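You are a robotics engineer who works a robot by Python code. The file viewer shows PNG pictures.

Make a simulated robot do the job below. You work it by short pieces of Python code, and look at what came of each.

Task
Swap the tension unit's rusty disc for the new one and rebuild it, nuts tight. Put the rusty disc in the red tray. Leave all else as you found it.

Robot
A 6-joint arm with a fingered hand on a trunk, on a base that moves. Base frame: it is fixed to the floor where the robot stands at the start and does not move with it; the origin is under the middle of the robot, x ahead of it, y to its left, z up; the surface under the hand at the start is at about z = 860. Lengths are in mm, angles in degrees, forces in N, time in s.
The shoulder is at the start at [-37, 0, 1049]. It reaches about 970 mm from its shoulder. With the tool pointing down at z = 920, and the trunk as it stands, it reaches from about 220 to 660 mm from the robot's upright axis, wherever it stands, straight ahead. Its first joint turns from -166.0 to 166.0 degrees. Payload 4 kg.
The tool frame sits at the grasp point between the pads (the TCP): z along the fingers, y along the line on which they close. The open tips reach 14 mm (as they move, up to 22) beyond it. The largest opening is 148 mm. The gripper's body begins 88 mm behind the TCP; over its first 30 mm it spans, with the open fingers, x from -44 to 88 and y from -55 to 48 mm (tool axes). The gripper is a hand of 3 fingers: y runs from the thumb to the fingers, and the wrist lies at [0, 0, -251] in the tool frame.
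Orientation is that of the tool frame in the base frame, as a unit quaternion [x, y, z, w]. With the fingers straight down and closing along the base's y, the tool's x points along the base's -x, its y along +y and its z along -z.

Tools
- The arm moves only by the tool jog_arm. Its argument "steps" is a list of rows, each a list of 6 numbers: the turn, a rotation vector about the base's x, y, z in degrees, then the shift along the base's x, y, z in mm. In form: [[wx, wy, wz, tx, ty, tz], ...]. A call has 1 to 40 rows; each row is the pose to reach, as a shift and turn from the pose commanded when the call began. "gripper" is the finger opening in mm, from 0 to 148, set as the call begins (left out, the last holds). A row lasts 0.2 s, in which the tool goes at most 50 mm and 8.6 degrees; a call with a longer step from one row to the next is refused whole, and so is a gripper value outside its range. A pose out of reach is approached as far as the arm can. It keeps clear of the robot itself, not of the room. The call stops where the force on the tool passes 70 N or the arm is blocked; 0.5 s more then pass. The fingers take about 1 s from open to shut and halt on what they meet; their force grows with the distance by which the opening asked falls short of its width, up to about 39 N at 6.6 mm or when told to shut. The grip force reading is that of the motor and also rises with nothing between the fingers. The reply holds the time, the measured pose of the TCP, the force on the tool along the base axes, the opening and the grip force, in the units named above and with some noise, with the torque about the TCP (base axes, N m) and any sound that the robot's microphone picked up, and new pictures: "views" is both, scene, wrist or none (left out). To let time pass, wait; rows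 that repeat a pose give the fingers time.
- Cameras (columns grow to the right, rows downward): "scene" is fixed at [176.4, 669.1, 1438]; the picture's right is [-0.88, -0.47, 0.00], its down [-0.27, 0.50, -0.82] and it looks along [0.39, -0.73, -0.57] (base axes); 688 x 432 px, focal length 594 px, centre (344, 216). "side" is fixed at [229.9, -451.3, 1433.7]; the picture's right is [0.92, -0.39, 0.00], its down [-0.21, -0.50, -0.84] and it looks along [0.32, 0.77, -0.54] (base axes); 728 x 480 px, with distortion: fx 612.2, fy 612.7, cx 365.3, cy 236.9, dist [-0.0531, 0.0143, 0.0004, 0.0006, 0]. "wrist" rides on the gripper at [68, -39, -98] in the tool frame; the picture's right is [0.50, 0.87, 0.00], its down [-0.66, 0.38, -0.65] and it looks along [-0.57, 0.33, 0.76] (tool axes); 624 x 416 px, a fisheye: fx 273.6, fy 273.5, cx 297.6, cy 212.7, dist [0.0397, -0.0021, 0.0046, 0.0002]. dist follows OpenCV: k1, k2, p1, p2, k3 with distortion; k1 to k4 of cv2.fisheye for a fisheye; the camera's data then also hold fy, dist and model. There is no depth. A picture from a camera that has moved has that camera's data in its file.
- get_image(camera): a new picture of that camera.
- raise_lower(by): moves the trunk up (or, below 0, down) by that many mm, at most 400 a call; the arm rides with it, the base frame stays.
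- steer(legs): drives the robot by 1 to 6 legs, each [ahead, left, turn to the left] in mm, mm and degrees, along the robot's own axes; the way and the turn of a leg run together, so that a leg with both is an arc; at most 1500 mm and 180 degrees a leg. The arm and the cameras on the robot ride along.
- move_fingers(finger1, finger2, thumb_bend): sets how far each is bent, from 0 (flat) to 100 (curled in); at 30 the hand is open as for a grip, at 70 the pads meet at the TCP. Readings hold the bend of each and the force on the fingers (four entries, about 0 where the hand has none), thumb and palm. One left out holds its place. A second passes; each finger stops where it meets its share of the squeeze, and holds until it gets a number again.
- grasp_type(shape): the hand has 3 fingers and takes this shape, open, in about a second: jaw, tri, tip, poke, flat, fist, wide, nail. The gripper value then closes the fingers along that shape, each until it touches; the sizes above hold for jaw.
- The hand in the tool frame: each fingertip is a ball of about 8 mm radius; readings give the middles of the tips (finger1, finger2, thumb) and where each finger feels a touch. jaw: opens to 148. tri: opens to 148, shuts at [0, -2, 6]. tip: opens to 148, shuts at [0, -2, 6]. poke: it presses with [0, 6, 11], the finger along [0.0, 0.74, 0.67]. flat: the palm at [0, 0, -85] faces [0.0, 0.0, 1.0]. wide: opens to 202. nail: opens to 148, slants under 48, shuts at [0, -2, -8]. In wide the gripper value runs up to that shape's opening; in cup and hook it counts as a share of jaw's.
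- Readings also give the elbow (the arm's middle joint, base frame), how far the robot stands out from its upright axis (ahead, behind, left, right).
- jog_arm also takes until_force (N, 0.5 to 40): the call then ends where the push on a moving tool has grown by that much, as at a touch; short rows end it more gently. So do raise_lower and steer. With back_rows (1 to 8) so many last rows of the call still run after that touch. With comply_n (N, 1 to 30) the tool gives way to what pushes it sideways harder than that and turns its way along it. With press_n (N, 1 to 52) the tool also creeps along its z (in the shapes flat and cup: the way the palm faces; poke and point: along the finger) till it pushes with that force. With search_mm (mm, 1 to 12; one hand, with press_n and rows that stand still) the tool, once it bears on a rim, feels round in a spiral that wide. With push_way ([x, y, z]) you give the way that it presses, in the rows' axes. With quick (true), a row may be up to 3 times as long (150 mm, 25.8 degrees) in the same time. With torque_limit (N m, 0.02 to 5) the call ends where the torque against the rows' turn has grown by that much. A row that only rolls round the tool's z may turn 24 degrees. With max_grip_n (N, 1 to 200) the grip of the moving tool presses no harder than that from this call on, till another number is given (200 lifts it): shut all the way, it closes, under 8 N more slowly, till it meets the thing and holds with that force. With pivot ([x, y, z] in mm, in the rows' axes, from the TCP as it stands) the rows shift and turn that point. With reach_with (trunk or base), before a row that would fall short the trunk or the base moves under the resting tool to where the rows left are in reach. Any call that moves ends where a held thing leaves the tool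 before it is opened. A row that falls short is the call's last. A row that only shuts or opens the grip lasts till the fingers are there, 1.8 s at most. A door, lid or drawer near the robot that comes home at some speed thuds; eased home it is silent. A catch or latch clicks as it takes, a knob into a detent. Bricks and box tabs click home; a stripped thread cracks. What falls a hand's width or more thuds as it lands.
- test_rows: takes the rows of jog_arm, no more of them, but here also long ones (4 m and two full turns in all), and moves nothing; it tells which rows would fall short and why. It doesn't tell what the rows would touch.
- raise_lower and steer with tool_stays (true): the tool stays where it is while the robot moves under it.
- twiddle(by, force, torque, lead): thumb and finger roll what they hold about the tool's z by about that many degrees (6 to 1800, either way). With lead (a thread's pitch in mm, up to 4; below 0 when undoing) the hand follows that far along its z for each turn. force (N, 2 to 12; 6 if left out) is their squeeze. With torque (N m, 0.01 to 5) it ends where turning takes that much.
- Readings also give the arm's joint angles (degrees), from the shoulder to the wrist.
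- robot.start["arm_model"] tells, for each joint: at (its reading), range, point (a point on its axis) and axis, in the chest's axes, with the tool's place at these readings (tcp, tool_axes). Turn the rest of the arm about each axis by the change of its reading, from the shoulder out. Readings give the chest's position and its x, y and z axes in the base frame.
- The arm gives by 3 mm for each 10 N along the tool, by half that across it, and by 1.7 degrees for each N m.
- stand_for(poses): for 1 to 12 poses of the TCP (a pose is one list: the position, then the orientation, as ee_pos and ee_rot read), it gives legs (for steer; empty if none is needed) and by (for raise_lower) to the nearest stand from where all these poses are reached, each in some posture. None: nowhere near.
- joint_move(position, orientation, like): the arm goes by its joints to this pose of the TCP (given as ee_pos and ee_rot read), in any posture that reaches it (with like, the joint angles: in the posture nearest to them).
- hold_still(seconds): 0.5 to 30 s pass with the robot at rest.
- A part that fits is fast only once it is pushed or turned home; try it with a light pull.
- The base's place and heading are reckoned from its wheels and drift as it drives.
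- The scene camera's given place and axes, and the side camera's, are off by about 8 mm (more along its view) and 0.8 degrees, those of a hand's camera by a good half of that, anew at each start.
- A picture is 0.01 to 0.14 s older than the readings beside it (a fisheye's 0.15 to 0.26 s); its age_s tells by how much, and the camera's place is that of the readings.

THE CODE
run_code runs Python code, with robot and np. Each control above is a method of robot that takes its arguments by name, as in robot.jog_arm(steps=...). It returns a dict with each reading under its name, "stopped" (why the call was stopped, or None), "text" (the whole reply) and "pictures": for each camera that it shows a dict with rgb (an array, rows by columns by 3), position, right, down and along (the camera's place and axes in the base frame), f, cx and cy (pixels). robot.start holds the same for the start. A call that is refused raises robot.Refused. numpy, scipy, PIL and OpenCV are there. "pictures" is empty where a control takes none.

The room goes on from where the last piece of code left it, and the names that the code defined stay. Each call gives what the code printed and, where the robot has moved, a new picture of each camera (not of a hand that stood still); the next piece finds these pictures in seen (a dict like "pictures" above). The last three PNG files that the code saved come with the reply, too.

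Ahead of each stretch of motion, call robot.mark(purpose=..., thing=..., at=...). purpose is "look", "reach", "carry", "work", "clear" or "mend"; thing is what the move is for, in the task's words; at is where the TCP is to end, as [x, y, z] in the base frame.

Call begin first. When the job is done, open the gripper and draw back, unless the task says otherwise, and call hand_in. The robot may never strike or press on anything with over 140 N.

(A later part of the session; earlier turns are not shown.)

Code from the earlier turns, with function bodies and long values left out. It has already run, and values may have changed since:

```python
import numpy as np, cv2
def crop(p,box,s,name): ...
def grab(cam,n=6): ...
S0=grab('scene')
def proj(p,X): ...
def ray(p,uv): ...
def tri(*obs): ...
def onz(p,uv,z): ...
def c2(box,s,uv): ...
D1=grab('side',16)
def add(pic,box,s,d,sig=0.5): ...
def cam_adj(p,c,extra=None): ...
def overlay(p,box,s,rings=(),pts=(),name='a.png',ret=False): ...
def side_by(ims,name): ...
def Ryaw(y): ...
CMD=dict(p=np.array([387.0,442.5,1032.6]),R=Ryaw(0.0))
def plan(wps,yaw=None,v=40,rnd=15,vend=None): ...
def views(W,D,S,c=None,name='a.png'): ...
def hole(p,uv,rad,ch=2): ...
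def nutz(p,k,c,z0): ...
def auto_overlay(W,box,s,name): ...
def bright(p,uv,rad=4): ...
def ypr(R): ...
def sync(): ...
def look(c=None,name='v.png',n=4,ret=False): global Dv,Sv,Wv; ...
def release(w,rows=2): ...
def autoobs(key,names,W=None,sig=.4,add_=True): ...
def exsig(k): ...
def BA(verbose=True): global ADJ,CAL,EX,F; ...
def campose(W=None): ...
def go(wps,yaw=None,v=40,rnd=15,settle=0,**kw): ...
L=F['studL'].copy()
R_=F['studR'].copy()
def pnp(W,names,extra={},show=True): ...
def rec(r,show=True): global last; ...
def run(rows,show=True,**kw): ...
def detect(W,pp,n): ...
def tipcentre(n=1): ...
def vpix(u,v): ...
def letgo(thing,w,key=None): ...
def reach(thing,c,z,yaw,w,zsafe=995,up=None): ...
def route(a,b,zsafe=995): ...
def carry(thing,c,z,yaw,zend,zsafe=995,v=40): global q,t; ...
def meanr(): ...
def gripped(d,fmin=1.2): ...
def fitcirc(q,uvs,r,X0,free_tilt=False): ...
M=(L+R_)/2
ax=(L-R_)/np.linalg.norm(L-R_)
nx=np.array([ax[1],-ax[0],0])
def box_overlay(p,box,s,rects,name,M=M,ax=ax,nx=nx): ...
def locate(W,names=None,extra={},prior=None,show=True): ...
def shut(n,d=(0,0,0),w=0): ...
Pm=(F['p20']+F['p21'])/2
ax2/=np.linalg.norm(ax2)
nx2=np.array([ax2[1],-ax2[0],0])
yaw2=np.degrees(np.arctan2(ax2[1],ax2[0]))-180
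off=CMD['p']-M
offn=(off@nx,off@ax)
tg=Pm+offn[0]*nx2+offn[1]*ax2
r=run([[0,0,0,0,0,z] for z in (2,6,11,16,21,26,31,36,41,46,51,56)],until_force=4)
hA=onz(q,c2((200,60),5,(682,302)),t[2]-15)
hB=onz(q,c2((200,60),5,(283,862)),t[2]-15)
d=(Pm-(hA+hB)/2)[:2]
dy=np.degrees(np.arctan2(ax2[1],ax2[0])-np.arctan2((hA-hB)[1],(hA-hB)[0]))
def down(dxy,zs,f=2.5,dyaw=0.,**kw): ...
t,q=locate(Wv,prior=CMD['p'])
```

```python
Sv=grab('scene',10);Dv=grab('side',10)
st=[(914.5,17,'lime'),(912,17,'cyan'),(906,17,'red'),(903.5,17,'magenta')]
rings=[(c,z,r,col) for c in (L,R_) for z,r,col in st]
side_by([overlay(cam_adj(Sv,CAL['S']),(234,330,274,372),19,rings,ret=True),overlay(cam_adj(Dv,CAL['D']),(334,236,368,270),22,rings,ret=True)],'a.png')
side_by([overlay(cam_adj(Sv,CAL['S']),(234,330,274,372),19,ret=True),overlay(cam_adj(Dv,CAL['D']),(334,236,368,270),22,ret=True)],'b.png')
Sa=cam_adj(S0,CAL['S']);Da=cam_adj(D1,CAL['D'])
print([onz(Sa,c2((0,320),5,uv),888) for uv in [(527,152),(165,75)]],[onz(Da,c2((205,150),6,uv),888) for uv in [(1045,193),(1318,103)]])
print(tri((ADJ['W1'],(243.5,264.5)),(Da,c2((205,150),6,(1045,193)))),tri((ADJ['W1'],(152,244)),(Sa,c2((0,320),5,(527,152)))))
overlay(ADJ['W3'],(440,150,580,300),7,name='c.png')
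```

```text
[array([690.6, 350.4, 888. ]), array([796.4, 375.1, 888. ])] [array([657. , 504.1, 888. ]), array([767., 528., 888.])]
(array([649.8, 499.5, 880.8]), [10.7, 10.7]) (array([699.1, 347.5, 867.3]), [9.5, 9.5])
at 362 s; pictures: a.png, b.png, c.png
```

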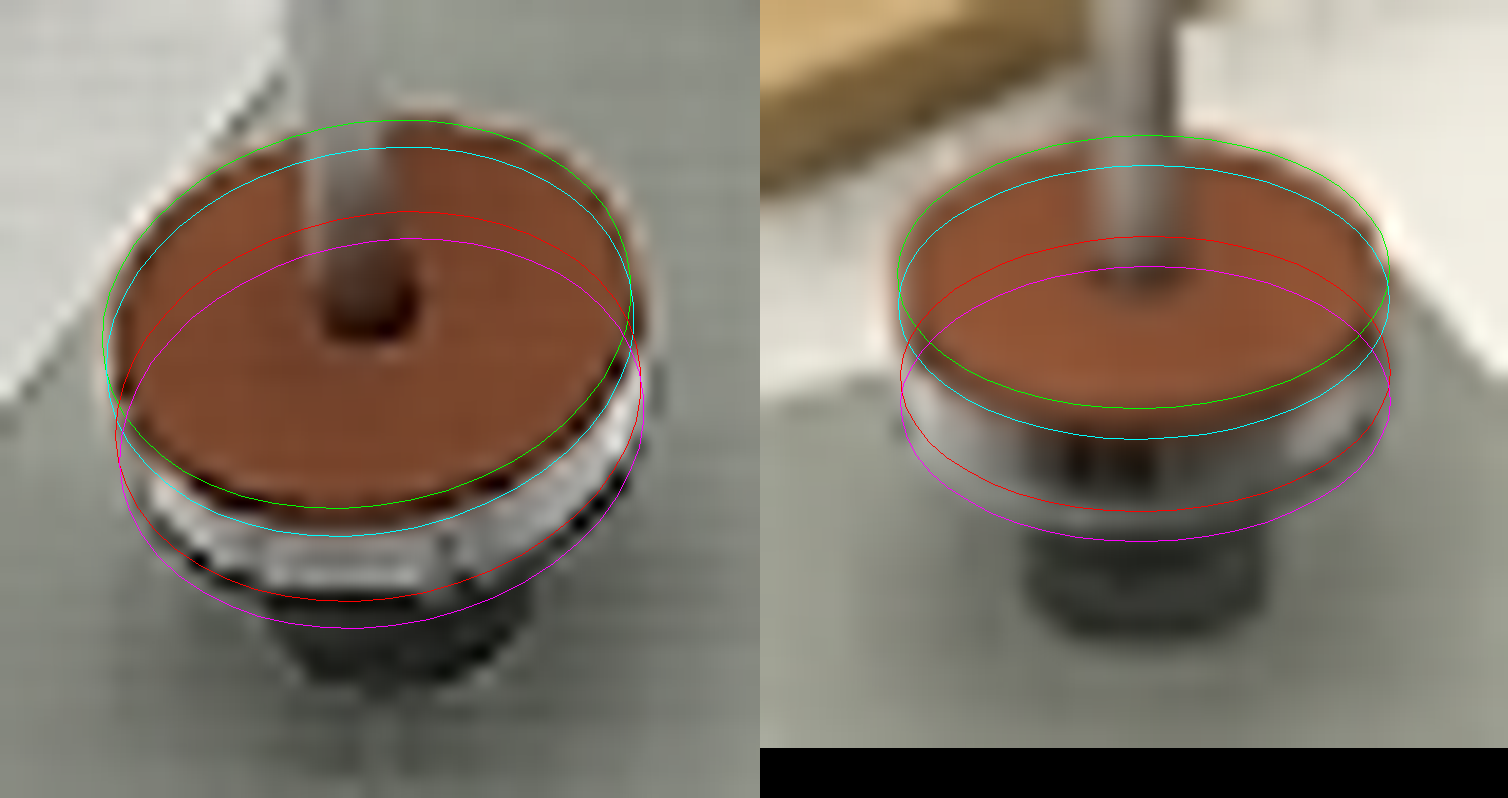

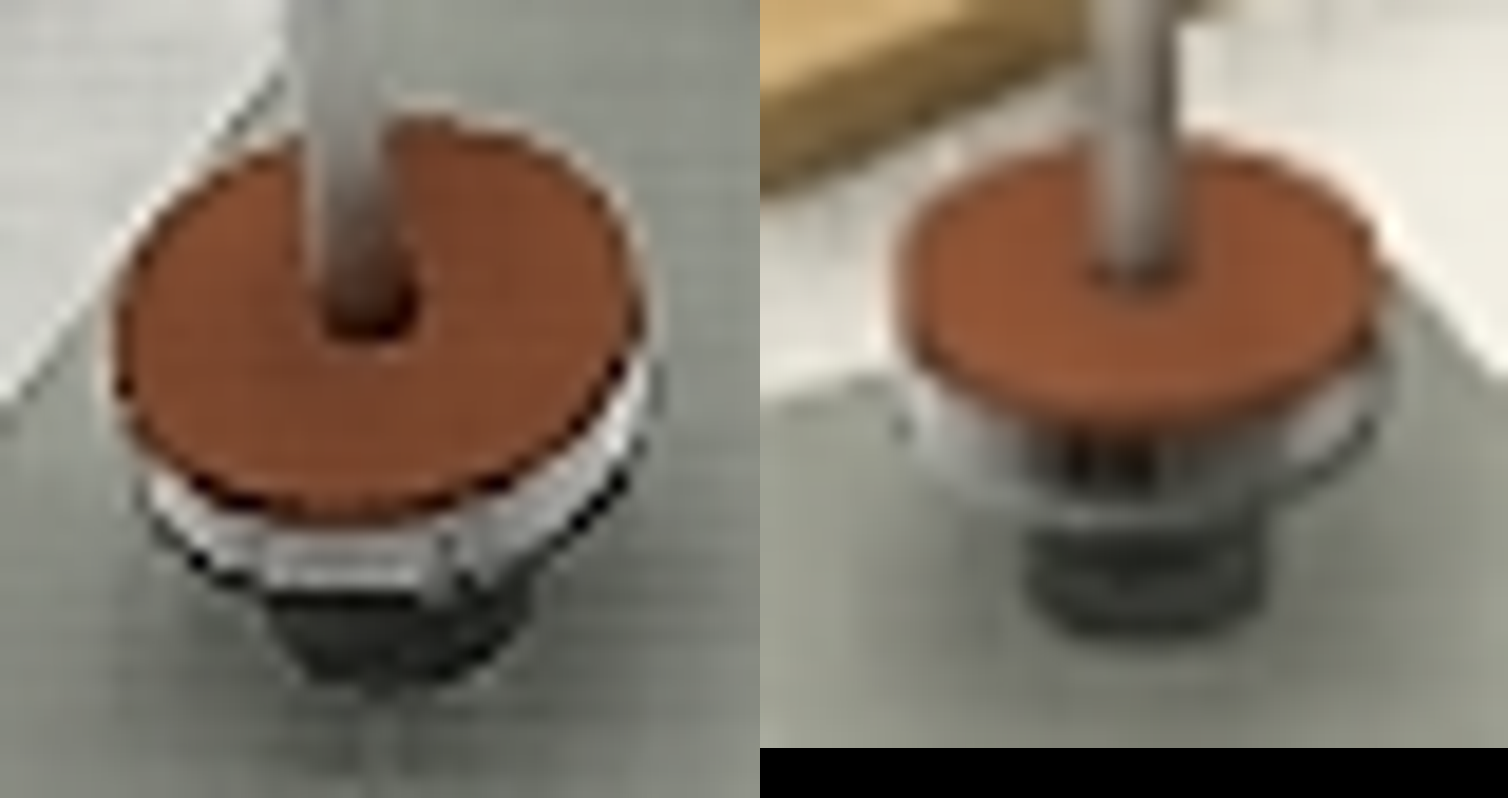

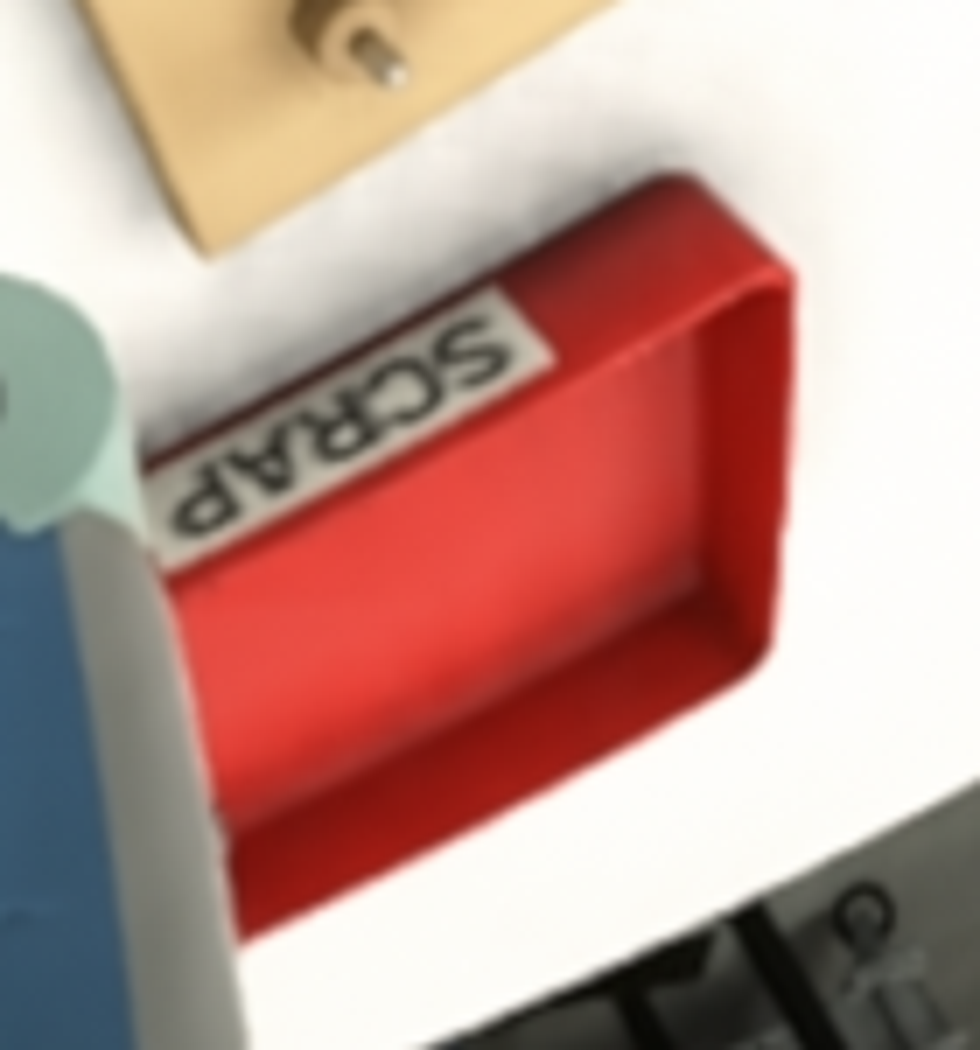

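```python
a=tri((ADJ['W3'],c2((440,150),7,(793,277))),(Da,c2((205,150),6,(1045,193))));b=tri((ADJ['W3'],c2((440,150),7,(768,662))),(Da,c2((205,150),6,(1320,103))))
print(a,b,tri((ADJ['W3'],c2((440,150),7,(682,177))),(Da,c2((205,150),6,(1047,270)))))
zt=a[0][2];print([onz(Sa,c2((0,320),5,uv),zt) for uv in [(527,152),(165,75)]])
for tgt,yw in (((715,445,890),-73),((722,445,890),-73),((722,445,930),-73),((715,445,960),-73),((722,445,885),-78)):
    d=np.array(tgt)-CMD['p'];print(tgt,robot.test_rows(steps=[[0,0,yw+72.8,*map(float,d)]])['text'])
```

```text
(array([656.5, 502.7, 889.2]), [0.4, 0.4]) (array([768.5, 529.3, 887.1]), [0.1, 0.1]) (array([656.6, 500.9, 862. ]), [0.2, 0.2])
[array([689.5, 351.1, 889.2]), array([795.1, 375.7, 889.2])]
(715, 445, 890) every row is in reach
fingertips at the last pose, as now bent (base frame): [[719.0, 458.0, 885.0], [727.0, 433.0, 885.0], [701.0, 439.0, 885.0]]
(722, 445, 890) every row is in reach
fingertips at the last pose, as now bent (base frame): [[726.0, 458.0, 885.0], [734.0, 433.0, 885.0], [708.0, 439.0, 885.0]]
(722, 445, 930) would fall short: row 1 (row 1: the arm is stretched; short by 5.0 mm and 0.0 degrees; the last pose is in reach with the trunk moved by 50.0 mm; with reach_with the robot looks for a place from which the rows are in reach)
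fingertips at the last pose, as now bent (base frame): [[726.0, 458.0, 925.0], [734.0, 433.0, 925.0], [708.0, 439.0, 925.0]]
(715, 445, 960) every row is in reach
fingertips at the last pose, as now bent (base frame): [[719.0, 458.0, 955.0], [727.0, 433.0, 955.0], [701.0, 439.0, 955.0]]
(722, 445, 885) every row is in reach
fingertips at the last pose, as now bent (base frame): [[727.0, 458.0, 880.0], [733.0, 432.0, 880.0], [708.0, 440.0, 880.0]]
at 362 s; pictures: scene, wrist, side
```

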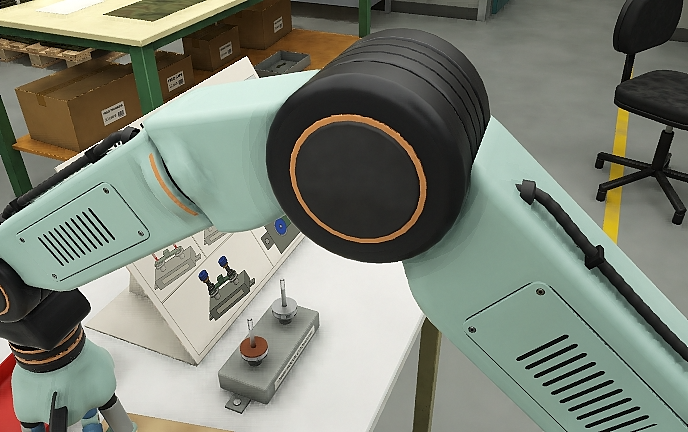

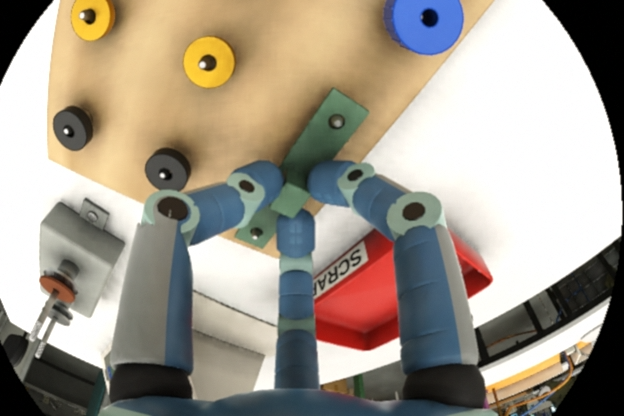

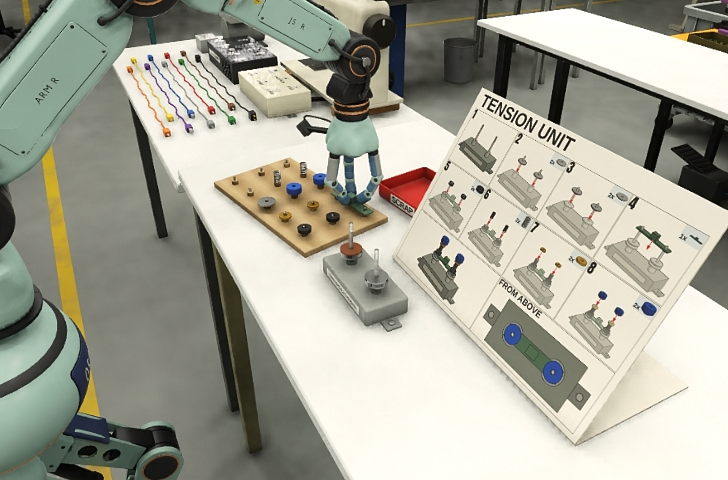

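```python
letgo('bridge',32,'bridge')
t,q=reach('rusty disc',L,919.5,-55,46,zsafe=992)
print(t-[L[0],L[1],919.5])
overlay(q,(233,130,363,300),6,rings=[(L,914.3,17,'lime'),(L,960.5,2.3,'red')],name='a.png')
```

```text
t 363.5 pos [587.4, 464.1, 897.7] ypr [-72.8, -0.1, -0.1] F [-0.8, 0.2, 0.5] w 31.9 ff [0.0, 0.2, 0.0, 0.1, 0.1, 0.1] J6 -7.9 
   tips [[20.7, 12.3, 6.6], [-20.6, 12.4, 5.9], [-0.9, -23.5, 6.5]] ['mean force: [-0.03, 0.0, 0.26]'] 
locate [586.31 465.7  897.78] cmd [586.31 465.67 897.74] corr [-0.08  0.23 -0.89  0.03  0.   -0.02] {'p00': 0.2, 'p01': 0.3, 'p10': 0.4, 'p11': 0.1, 'p21': 0.3}
t 366.4 pos [511.2, 276.0, 920.5] ypr [-54.9, 0.2, -0.0] F [0.0, -0.7, 1.0] w 45.7 ff [0.0, 0.0, 0.0, 0.1, 0.0, 0.1] J6 -49.5 
   tips [[27.5, 15.0, 6.3], [-26.9, 15.6, 5.8], [0.1, -30.7, 5.7]] ['mean force: [-0.16, 0.24, -0.77]'] 
campose [509.84 274.93 919.72] [-54.87   0.17  -0.14] cmd [509.8 276.1 919.5]
locate [510.   274.65 919.65] cmd [509.8 276.1 919.5] corr [ 0.2  -0.23 -0.05  0.01  0.01 -0.05] {'p00': 0.2, 'p10': 0.1, 'scrL': 0.4}
[ 0.20116277 -1.45457761  0.15371138]
at 366 s; pictures: scene, wrist, side, v0.png, a.png
```

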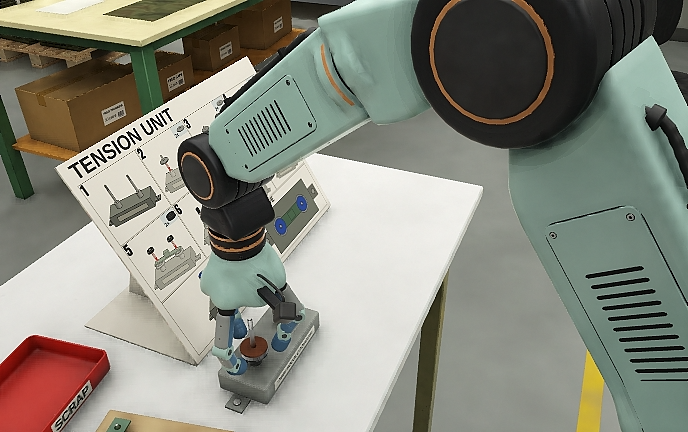

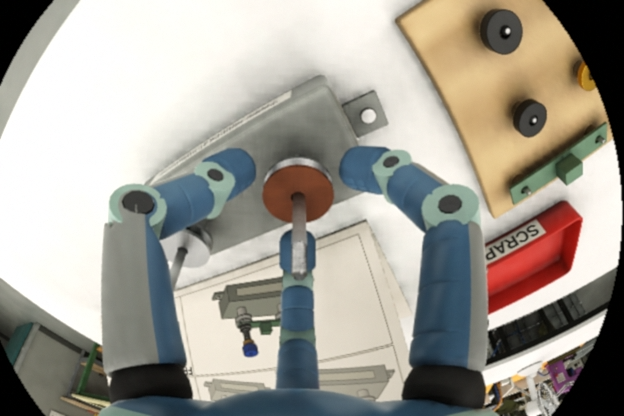

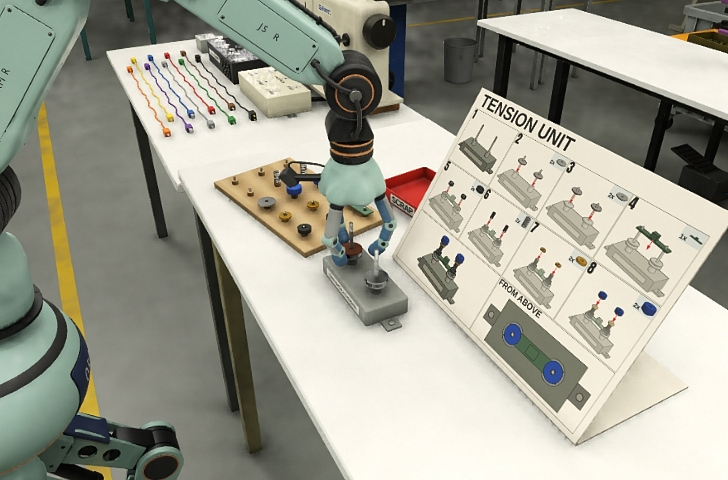

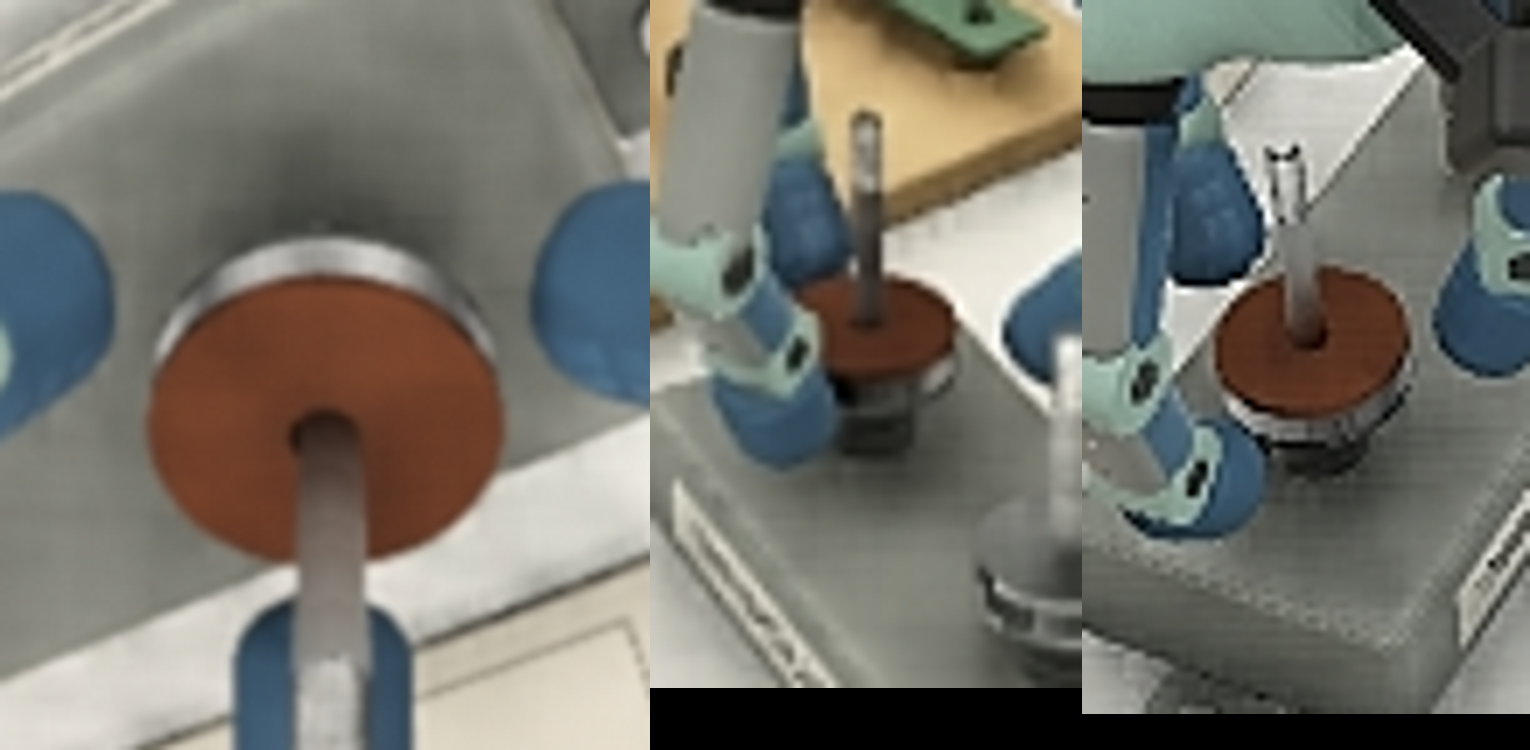

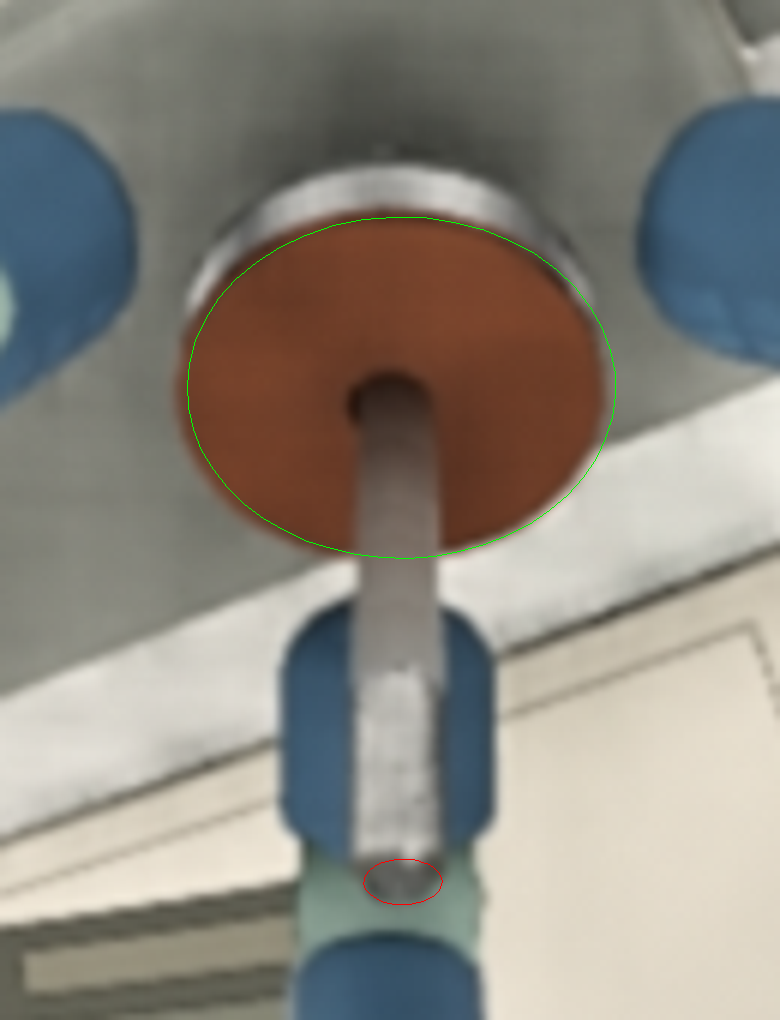

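```python
t,q=locate(Wv,extra={'studL':np.array(c2((233,130),6,(399,877)))},prior=CMD['p']);CMD['p']=t.copy()
shut(5,np.array([L[0],L[1],919.4])-t);gripped(34);look()
```

```text
locate [510.15 274.7  919.9 ] cmd [510.   274.65 919.65] corr [ 0.38 -0.15  0.2  -0.05  0.04 -0.  ] {'p00': 0.2, 'p10': 0.1, 'scrL': 0.7, 'studL': 0.4}
t 367.9 pos [511.6, 276.2, 920.6] ypr [-54.9, 0.2, -0.0] F [0.4, 0.5, 0.0] w 31.9 ff [3.6, 2.4, 0.1, 0.1, 3.3, 0.0] J6 -49.4 
   tips [[18.8, 10.8, 6.4], [-19.1, 11.0, 4.4], [0.5, -24.1, 4.1]] ['mean force: [0.08, -0.08, 0.37]', 'touch: [[14.1, 8.6, 6.1], [-14.5, 6.1, 4.1], [0.6, -17.4, 5.3]]'] 
grip dia ~ 33.9 OK
campose [509.7  276.16 918.95] [-5.491e+01  1.800e-01 -4.000e-02] cmd [509.8 276.1 919.4]
at 368 s; pictures: scene, wrist, side, v.png
```

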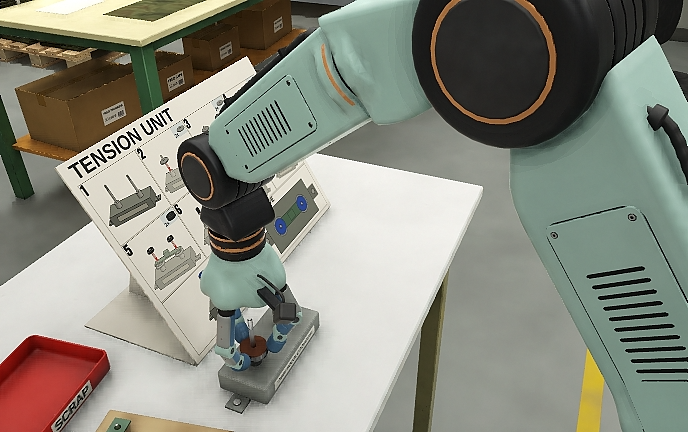

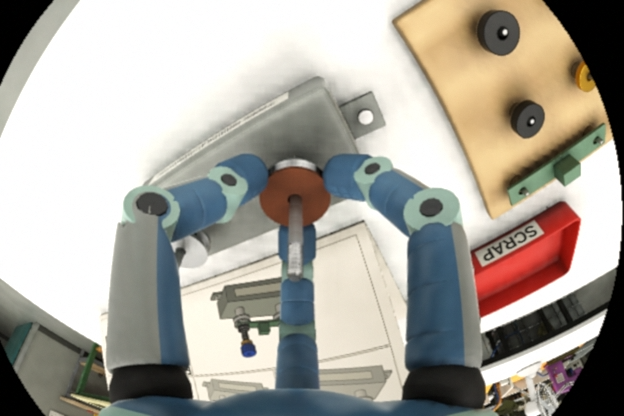

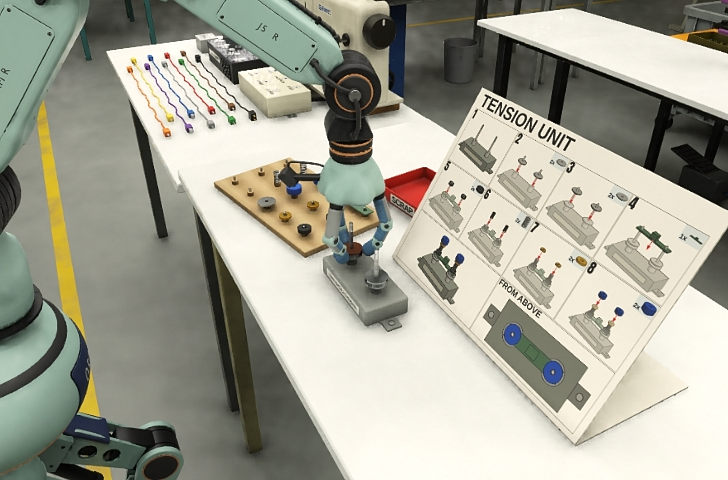

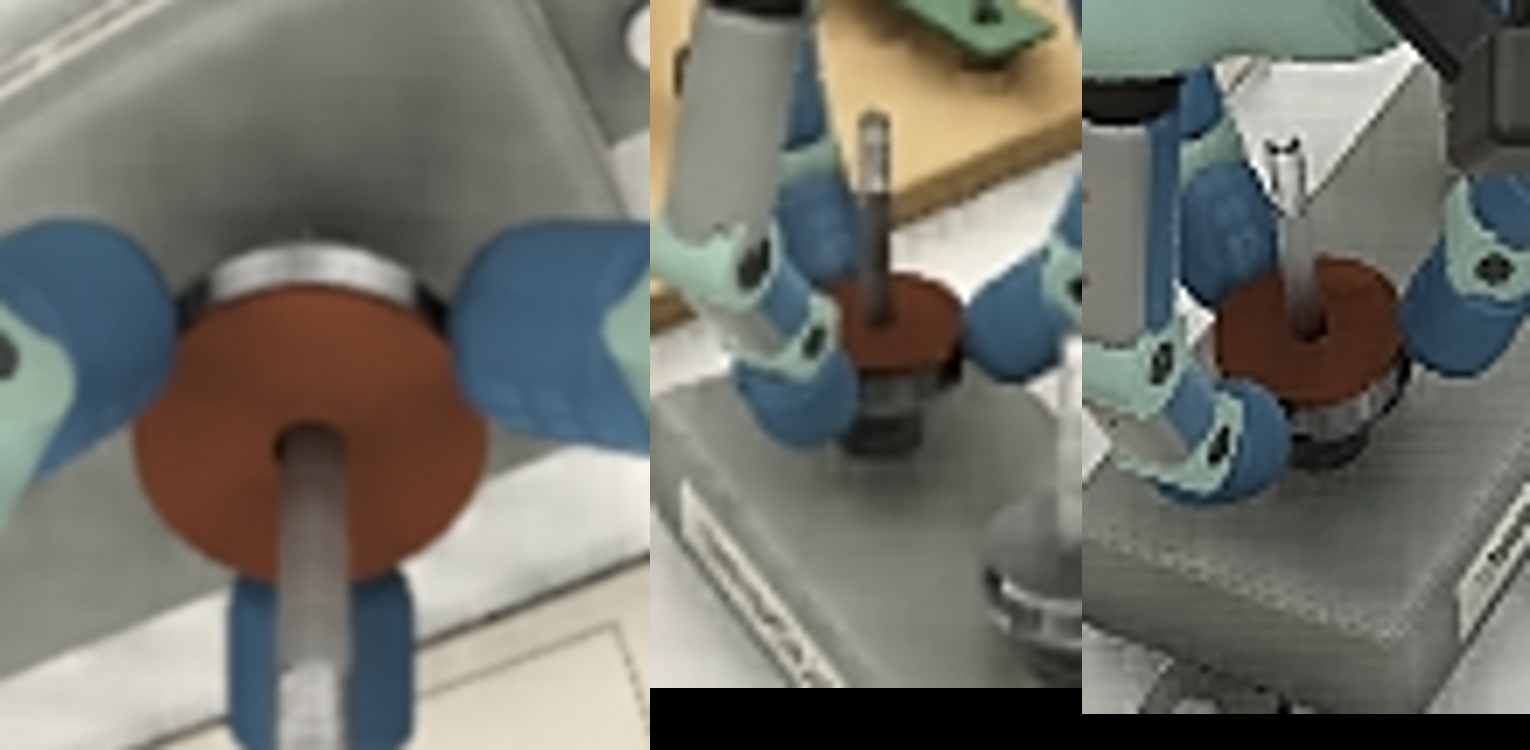

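```python
robot.mark(purpose="carry",thing="rusty disc",at=[713,450,880.5])
r=run([[0,0,0,-0.1,-0.3,z] for z in (2,6,11,16,21,26,31,36,41,46,51,56,61)],until_force=3)
gripped(34);look(c=[L[0],L[1],955])
```

```text
t 370.9 pos [510.7, 277.3, 981.6] ypr [-54.9, 0.0, -0.1] F [0.4, -0.5, -0.9] w 31.4 ff [3.6, 2.9, 0.1, 0.0, 4.1, 0.0] J6 -49.2 
   tips [[20.1, 10.6, 6.8], [-19.1, 11.0, 4.4], [0.4, -24.0, 5.7]] ['touch: [[13.7, 8.7, 5.0], [-13.8, 6.9, 5.0], [1.1, -18.4, 4.6]]'] 
grip dia ~ 34.4 OK
campose [510.   276.3  980.24] [-54.96   0.16  -0.15] cmd [509.7 275.8 980.4]
at 371 s; pictures: scene, wrist, side, v.png
```

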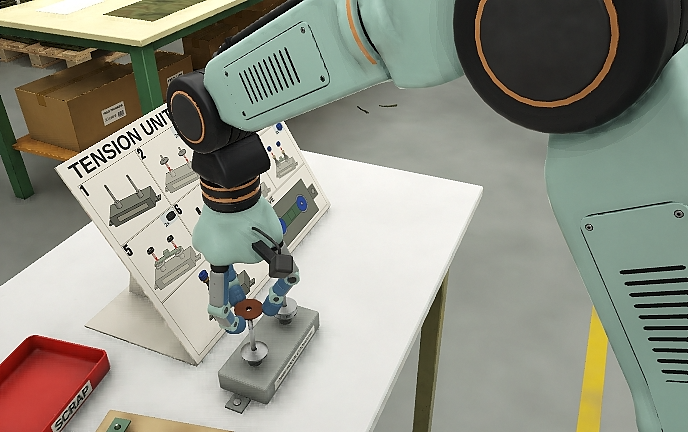

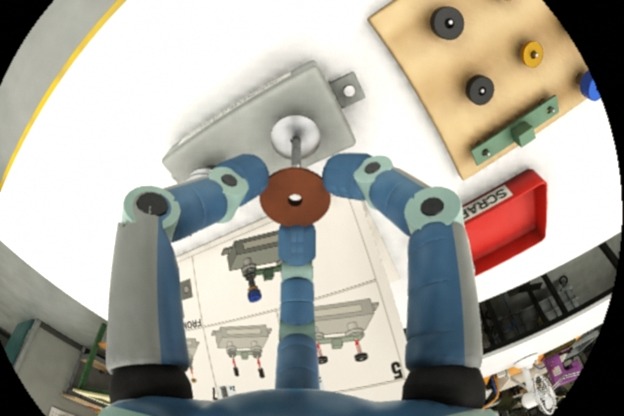

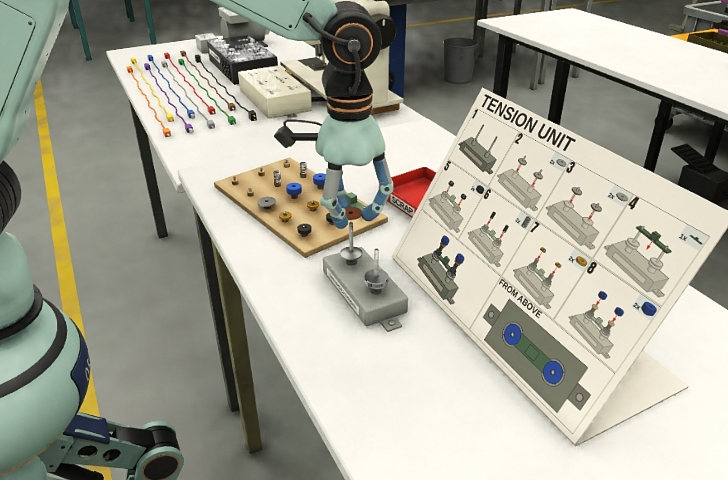

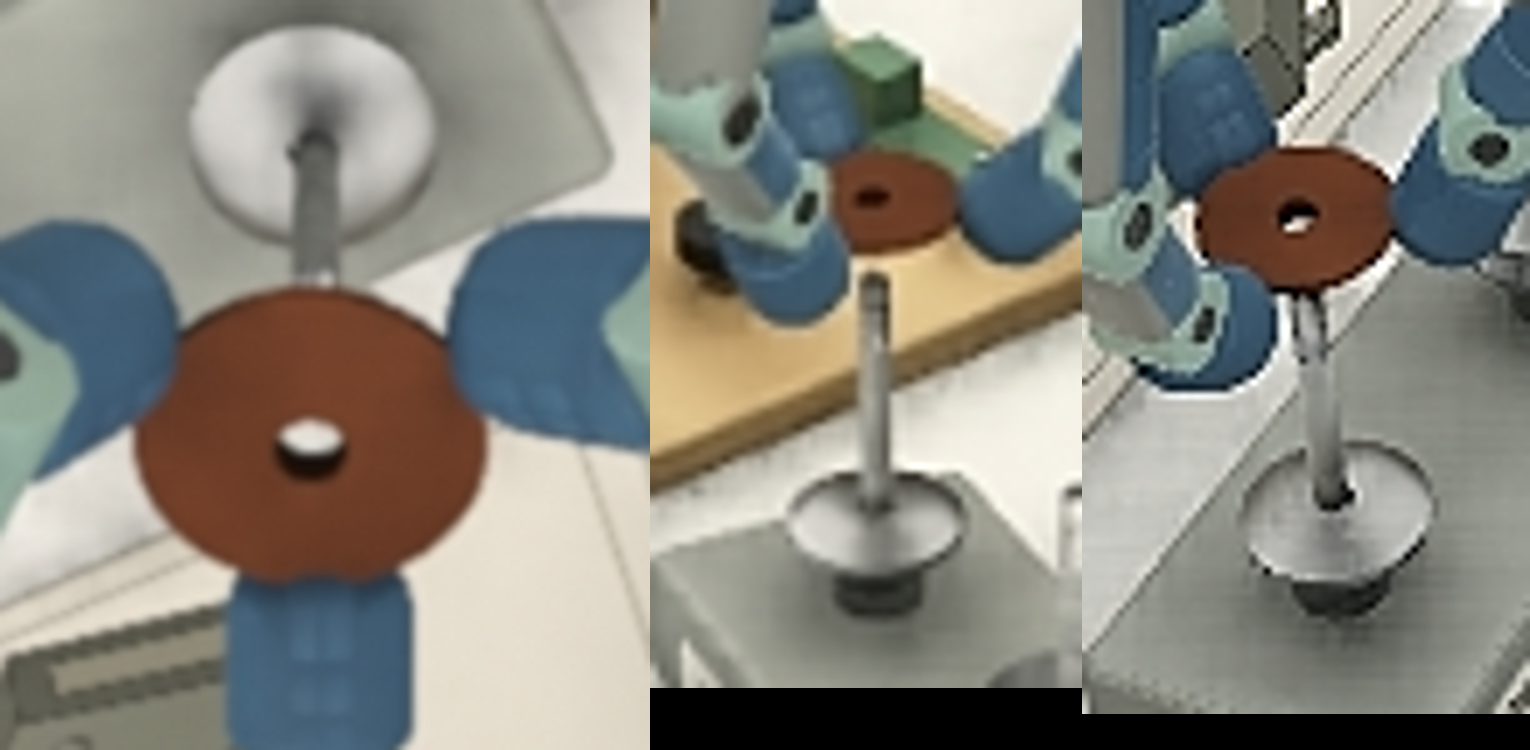

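```python
p=CMD['p']
rows=plan([(p[0]+10,p[1]+40,992),(600,430,975),(712,450,930),(712,450,905)],yaw=-20,v=36,rnd=22)
rows2=[[*rows[-1][:5],rows[-1][5]-z] for z in (7,13,18,21.5,23.5,24)]
print(robot.test_rows(steps=rows+rows2)['text'])
r=run(rows)
gripped(34);look(name='v0.png')
overlay(Wv,(100,0,520,330),3,name='a.png')
```

```text
every row is in reach
fingertips at the last pose, as now bent (base frame): [[698.0, 467.0, 875.0], [734.0, 454.0, 876.0], [705.0, 428.0, 875.0]]
t 374.1 pos [712.3, 451.3, 904.3] ypr [-19.8, -0.1, -0.0] F [-0.3, -1.3, -0.4] w 31.3 ff [4.1, 3.4, 0.1, 0.0, 4.6, 0.0] J6 -64.4 
   tips [[19.4, 11.1, 5.5], [-19.3, 11.1, 5.8], [0.4, -24.0, 5.7]] ['touch: [[14.4, 8.0, 4.9], [-13.7, 6.3, 3.9], [1.4, -18.2, 5.7]]'] 
grip dia ~ 34.4 OK
campose [710.77 450.56 905.1 ] [-19.86  -0.19  -0.02] cmd [712. 450. 905.]
at 374 s; pictures: scene, wrist, side, v0.png, a.png
```

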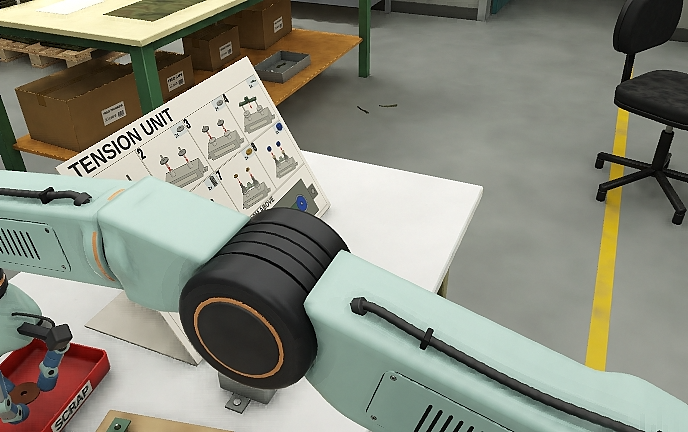

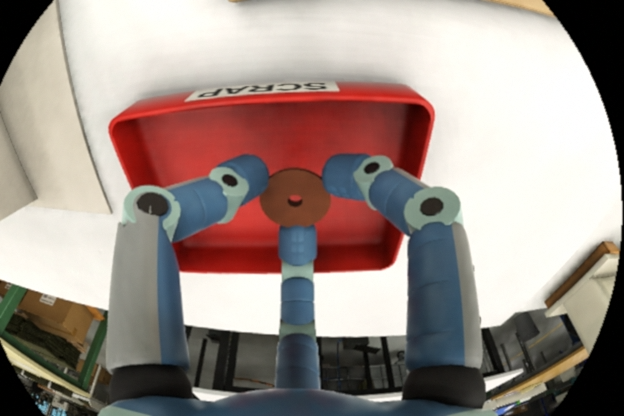

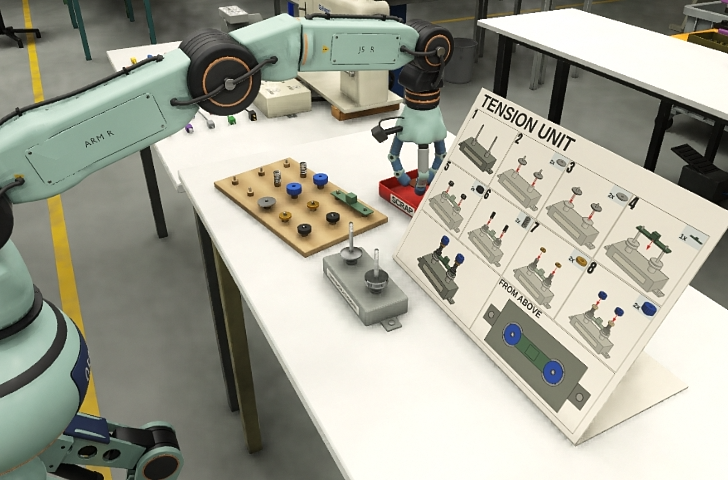

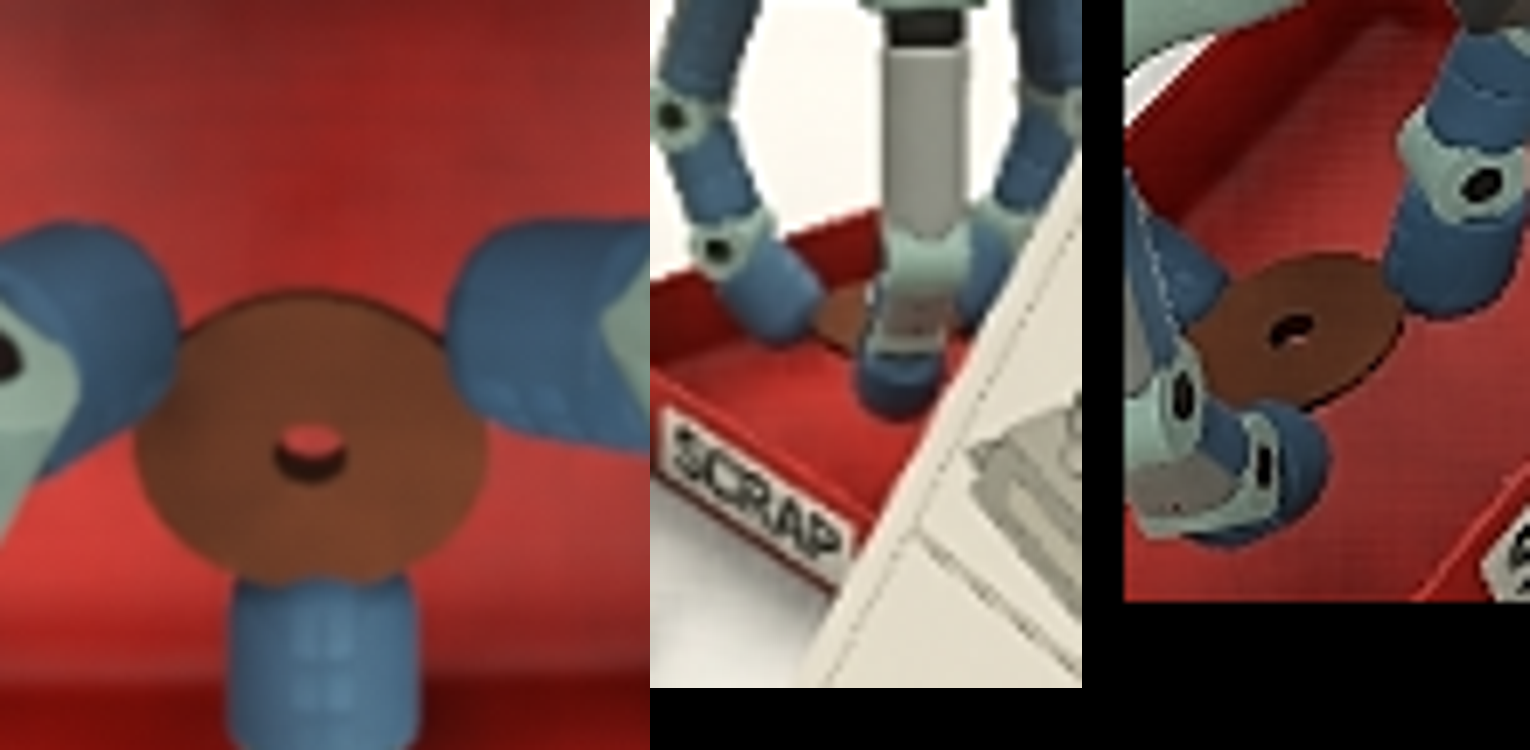

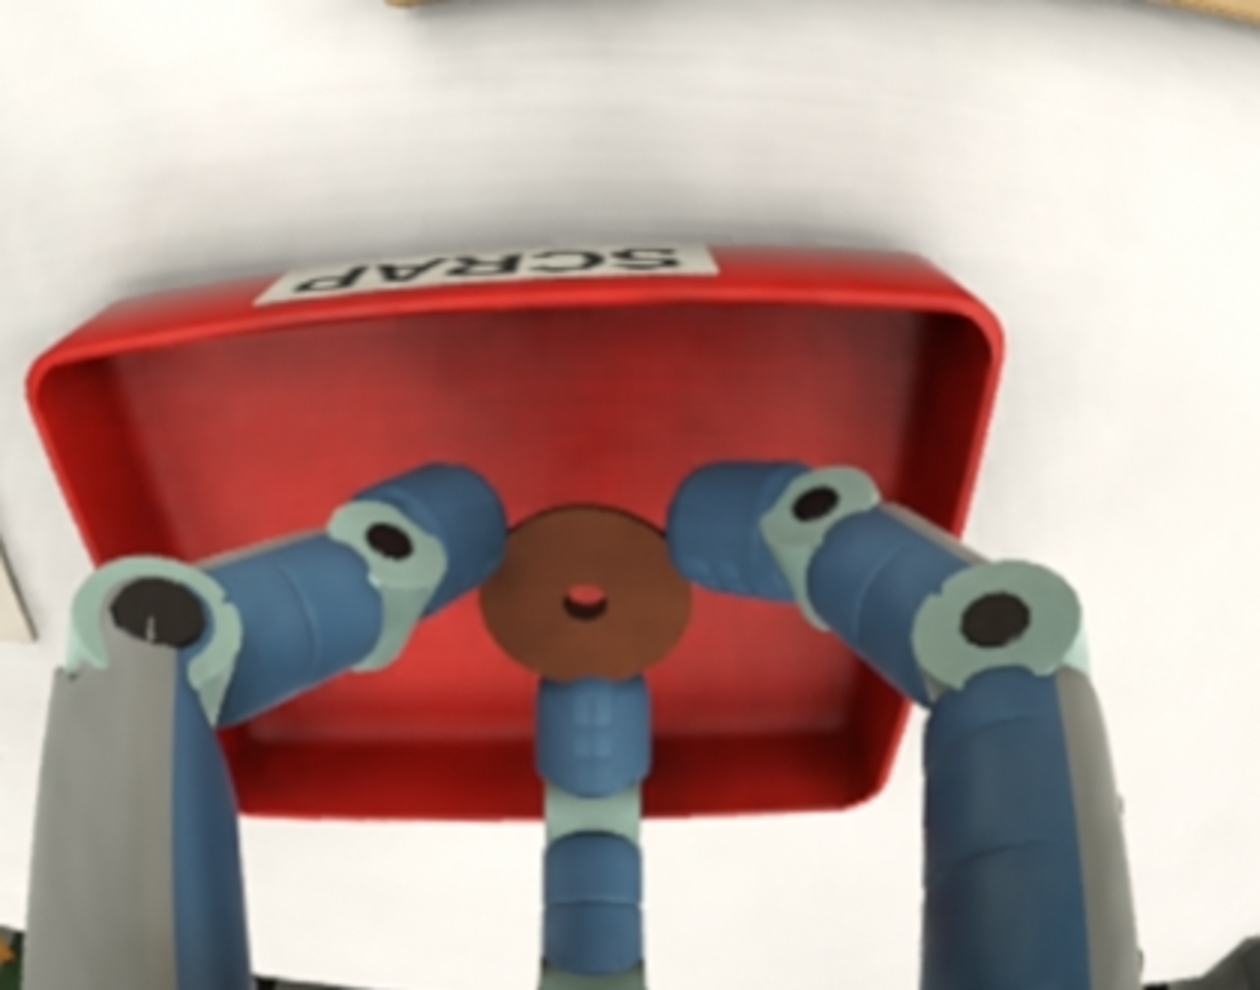

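```python
down((0,0),[4,9,14,18,21,23,24],f=2.5)
robot.mark(purpose="clear",thing="rusty disc",at=[708,452,935])
release(46)
look(name='v1.png')
c=(F['disc']+F['p02'])/2
robot.mark(purpose="reach",thing="new disc",at=[float(c[0]),float(c[1]),889.4])
p=CMD['p']
go([(p[0]-2,p[1],935),(600,480,955),(c[0],c[1],950),(c[0],c[1],900)],yaw=-74,rnd=20,settle=2)
look();t,q=locate(Wv,prior=CMD['p'])
overlay(q,(233,110,363,260),6,rings=[(c,884.3,17,'lime'),(F['p02'],887,1.6,'red')],name='a.png')
```

```text
t 375.8 pos [712.7, 451.5, 880.6] ypr [-19.8, -0.2, -0.0] F [-0.3, 0.0, 0.6] w 30.8 ff [3.2, 2.6, 0.1, 0.0, 3.8, 0.0] J6 -64.4 
   tips [[20.3, 11.1, 6.5], [-19.3, 11.1, 5.8], [0.2, -23.9, 5.2]] ['touch: [[13.9, 9.5, 6.2], [-15.0, 7.2, 5.0], [0.9, -17.6, 5.4]]'] 
went down 24.3 to [712. 450. 881.]
t 377.0 pos [712.6, 451.5, 880.7] ypr [-19.8, -0.2, -0.0] F [-0.8, 0.5, 0.3] w 46.0 ff [0.1, 0.1, 0.0, 0.0, 0.0, 0.0] J6 -64.4 
   tips [[27.6, 16.8, 6.0], [-26.8, 14.9, 5.4], [-0.3, -31.1, 5.3]] ['mean force: [-0.1, 0.02, -0.33]'] 
campose [712.4  450.95 880.9 ] [-19.96  -0.2   -0.07] cmd [712. 450. 881.]
t 380.1 pos [440.6, 520.8, 900.1] ypr [-73.8, -0.1, -0.1] F [-0.4, 0.3, 0.4] w 46.5 ff [0.1, 0.1, 0.1, 0.1, 0.1, 0.0] J6 6.0 
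   tips [[27.6, 16.8, 6.0], [-26.8, 14.9, 5.4], [-0.3, -31.1, 5.3]] ['mean force: [-0.22, -0.2, -0.28]'] 
campose [440.43 520.75 899.7 ] [-7.385e+01  0.000e+00 -6.000e-02] cmd [440.89 521.25 900.  ]
locate [439.68 521.99 898.83] cmd [440.89 521.25 900.  ] corr [-0.78  1.17 -0.85 -0.    0.02  0.07] {'p00': 0.1, 'p01': 0.1, 'p03': 0.2, 'p11': 0.1, 'p14': 0.3}
at 380 s; pictures: scene, wrist, side, v1.png, v.png, a.png
```

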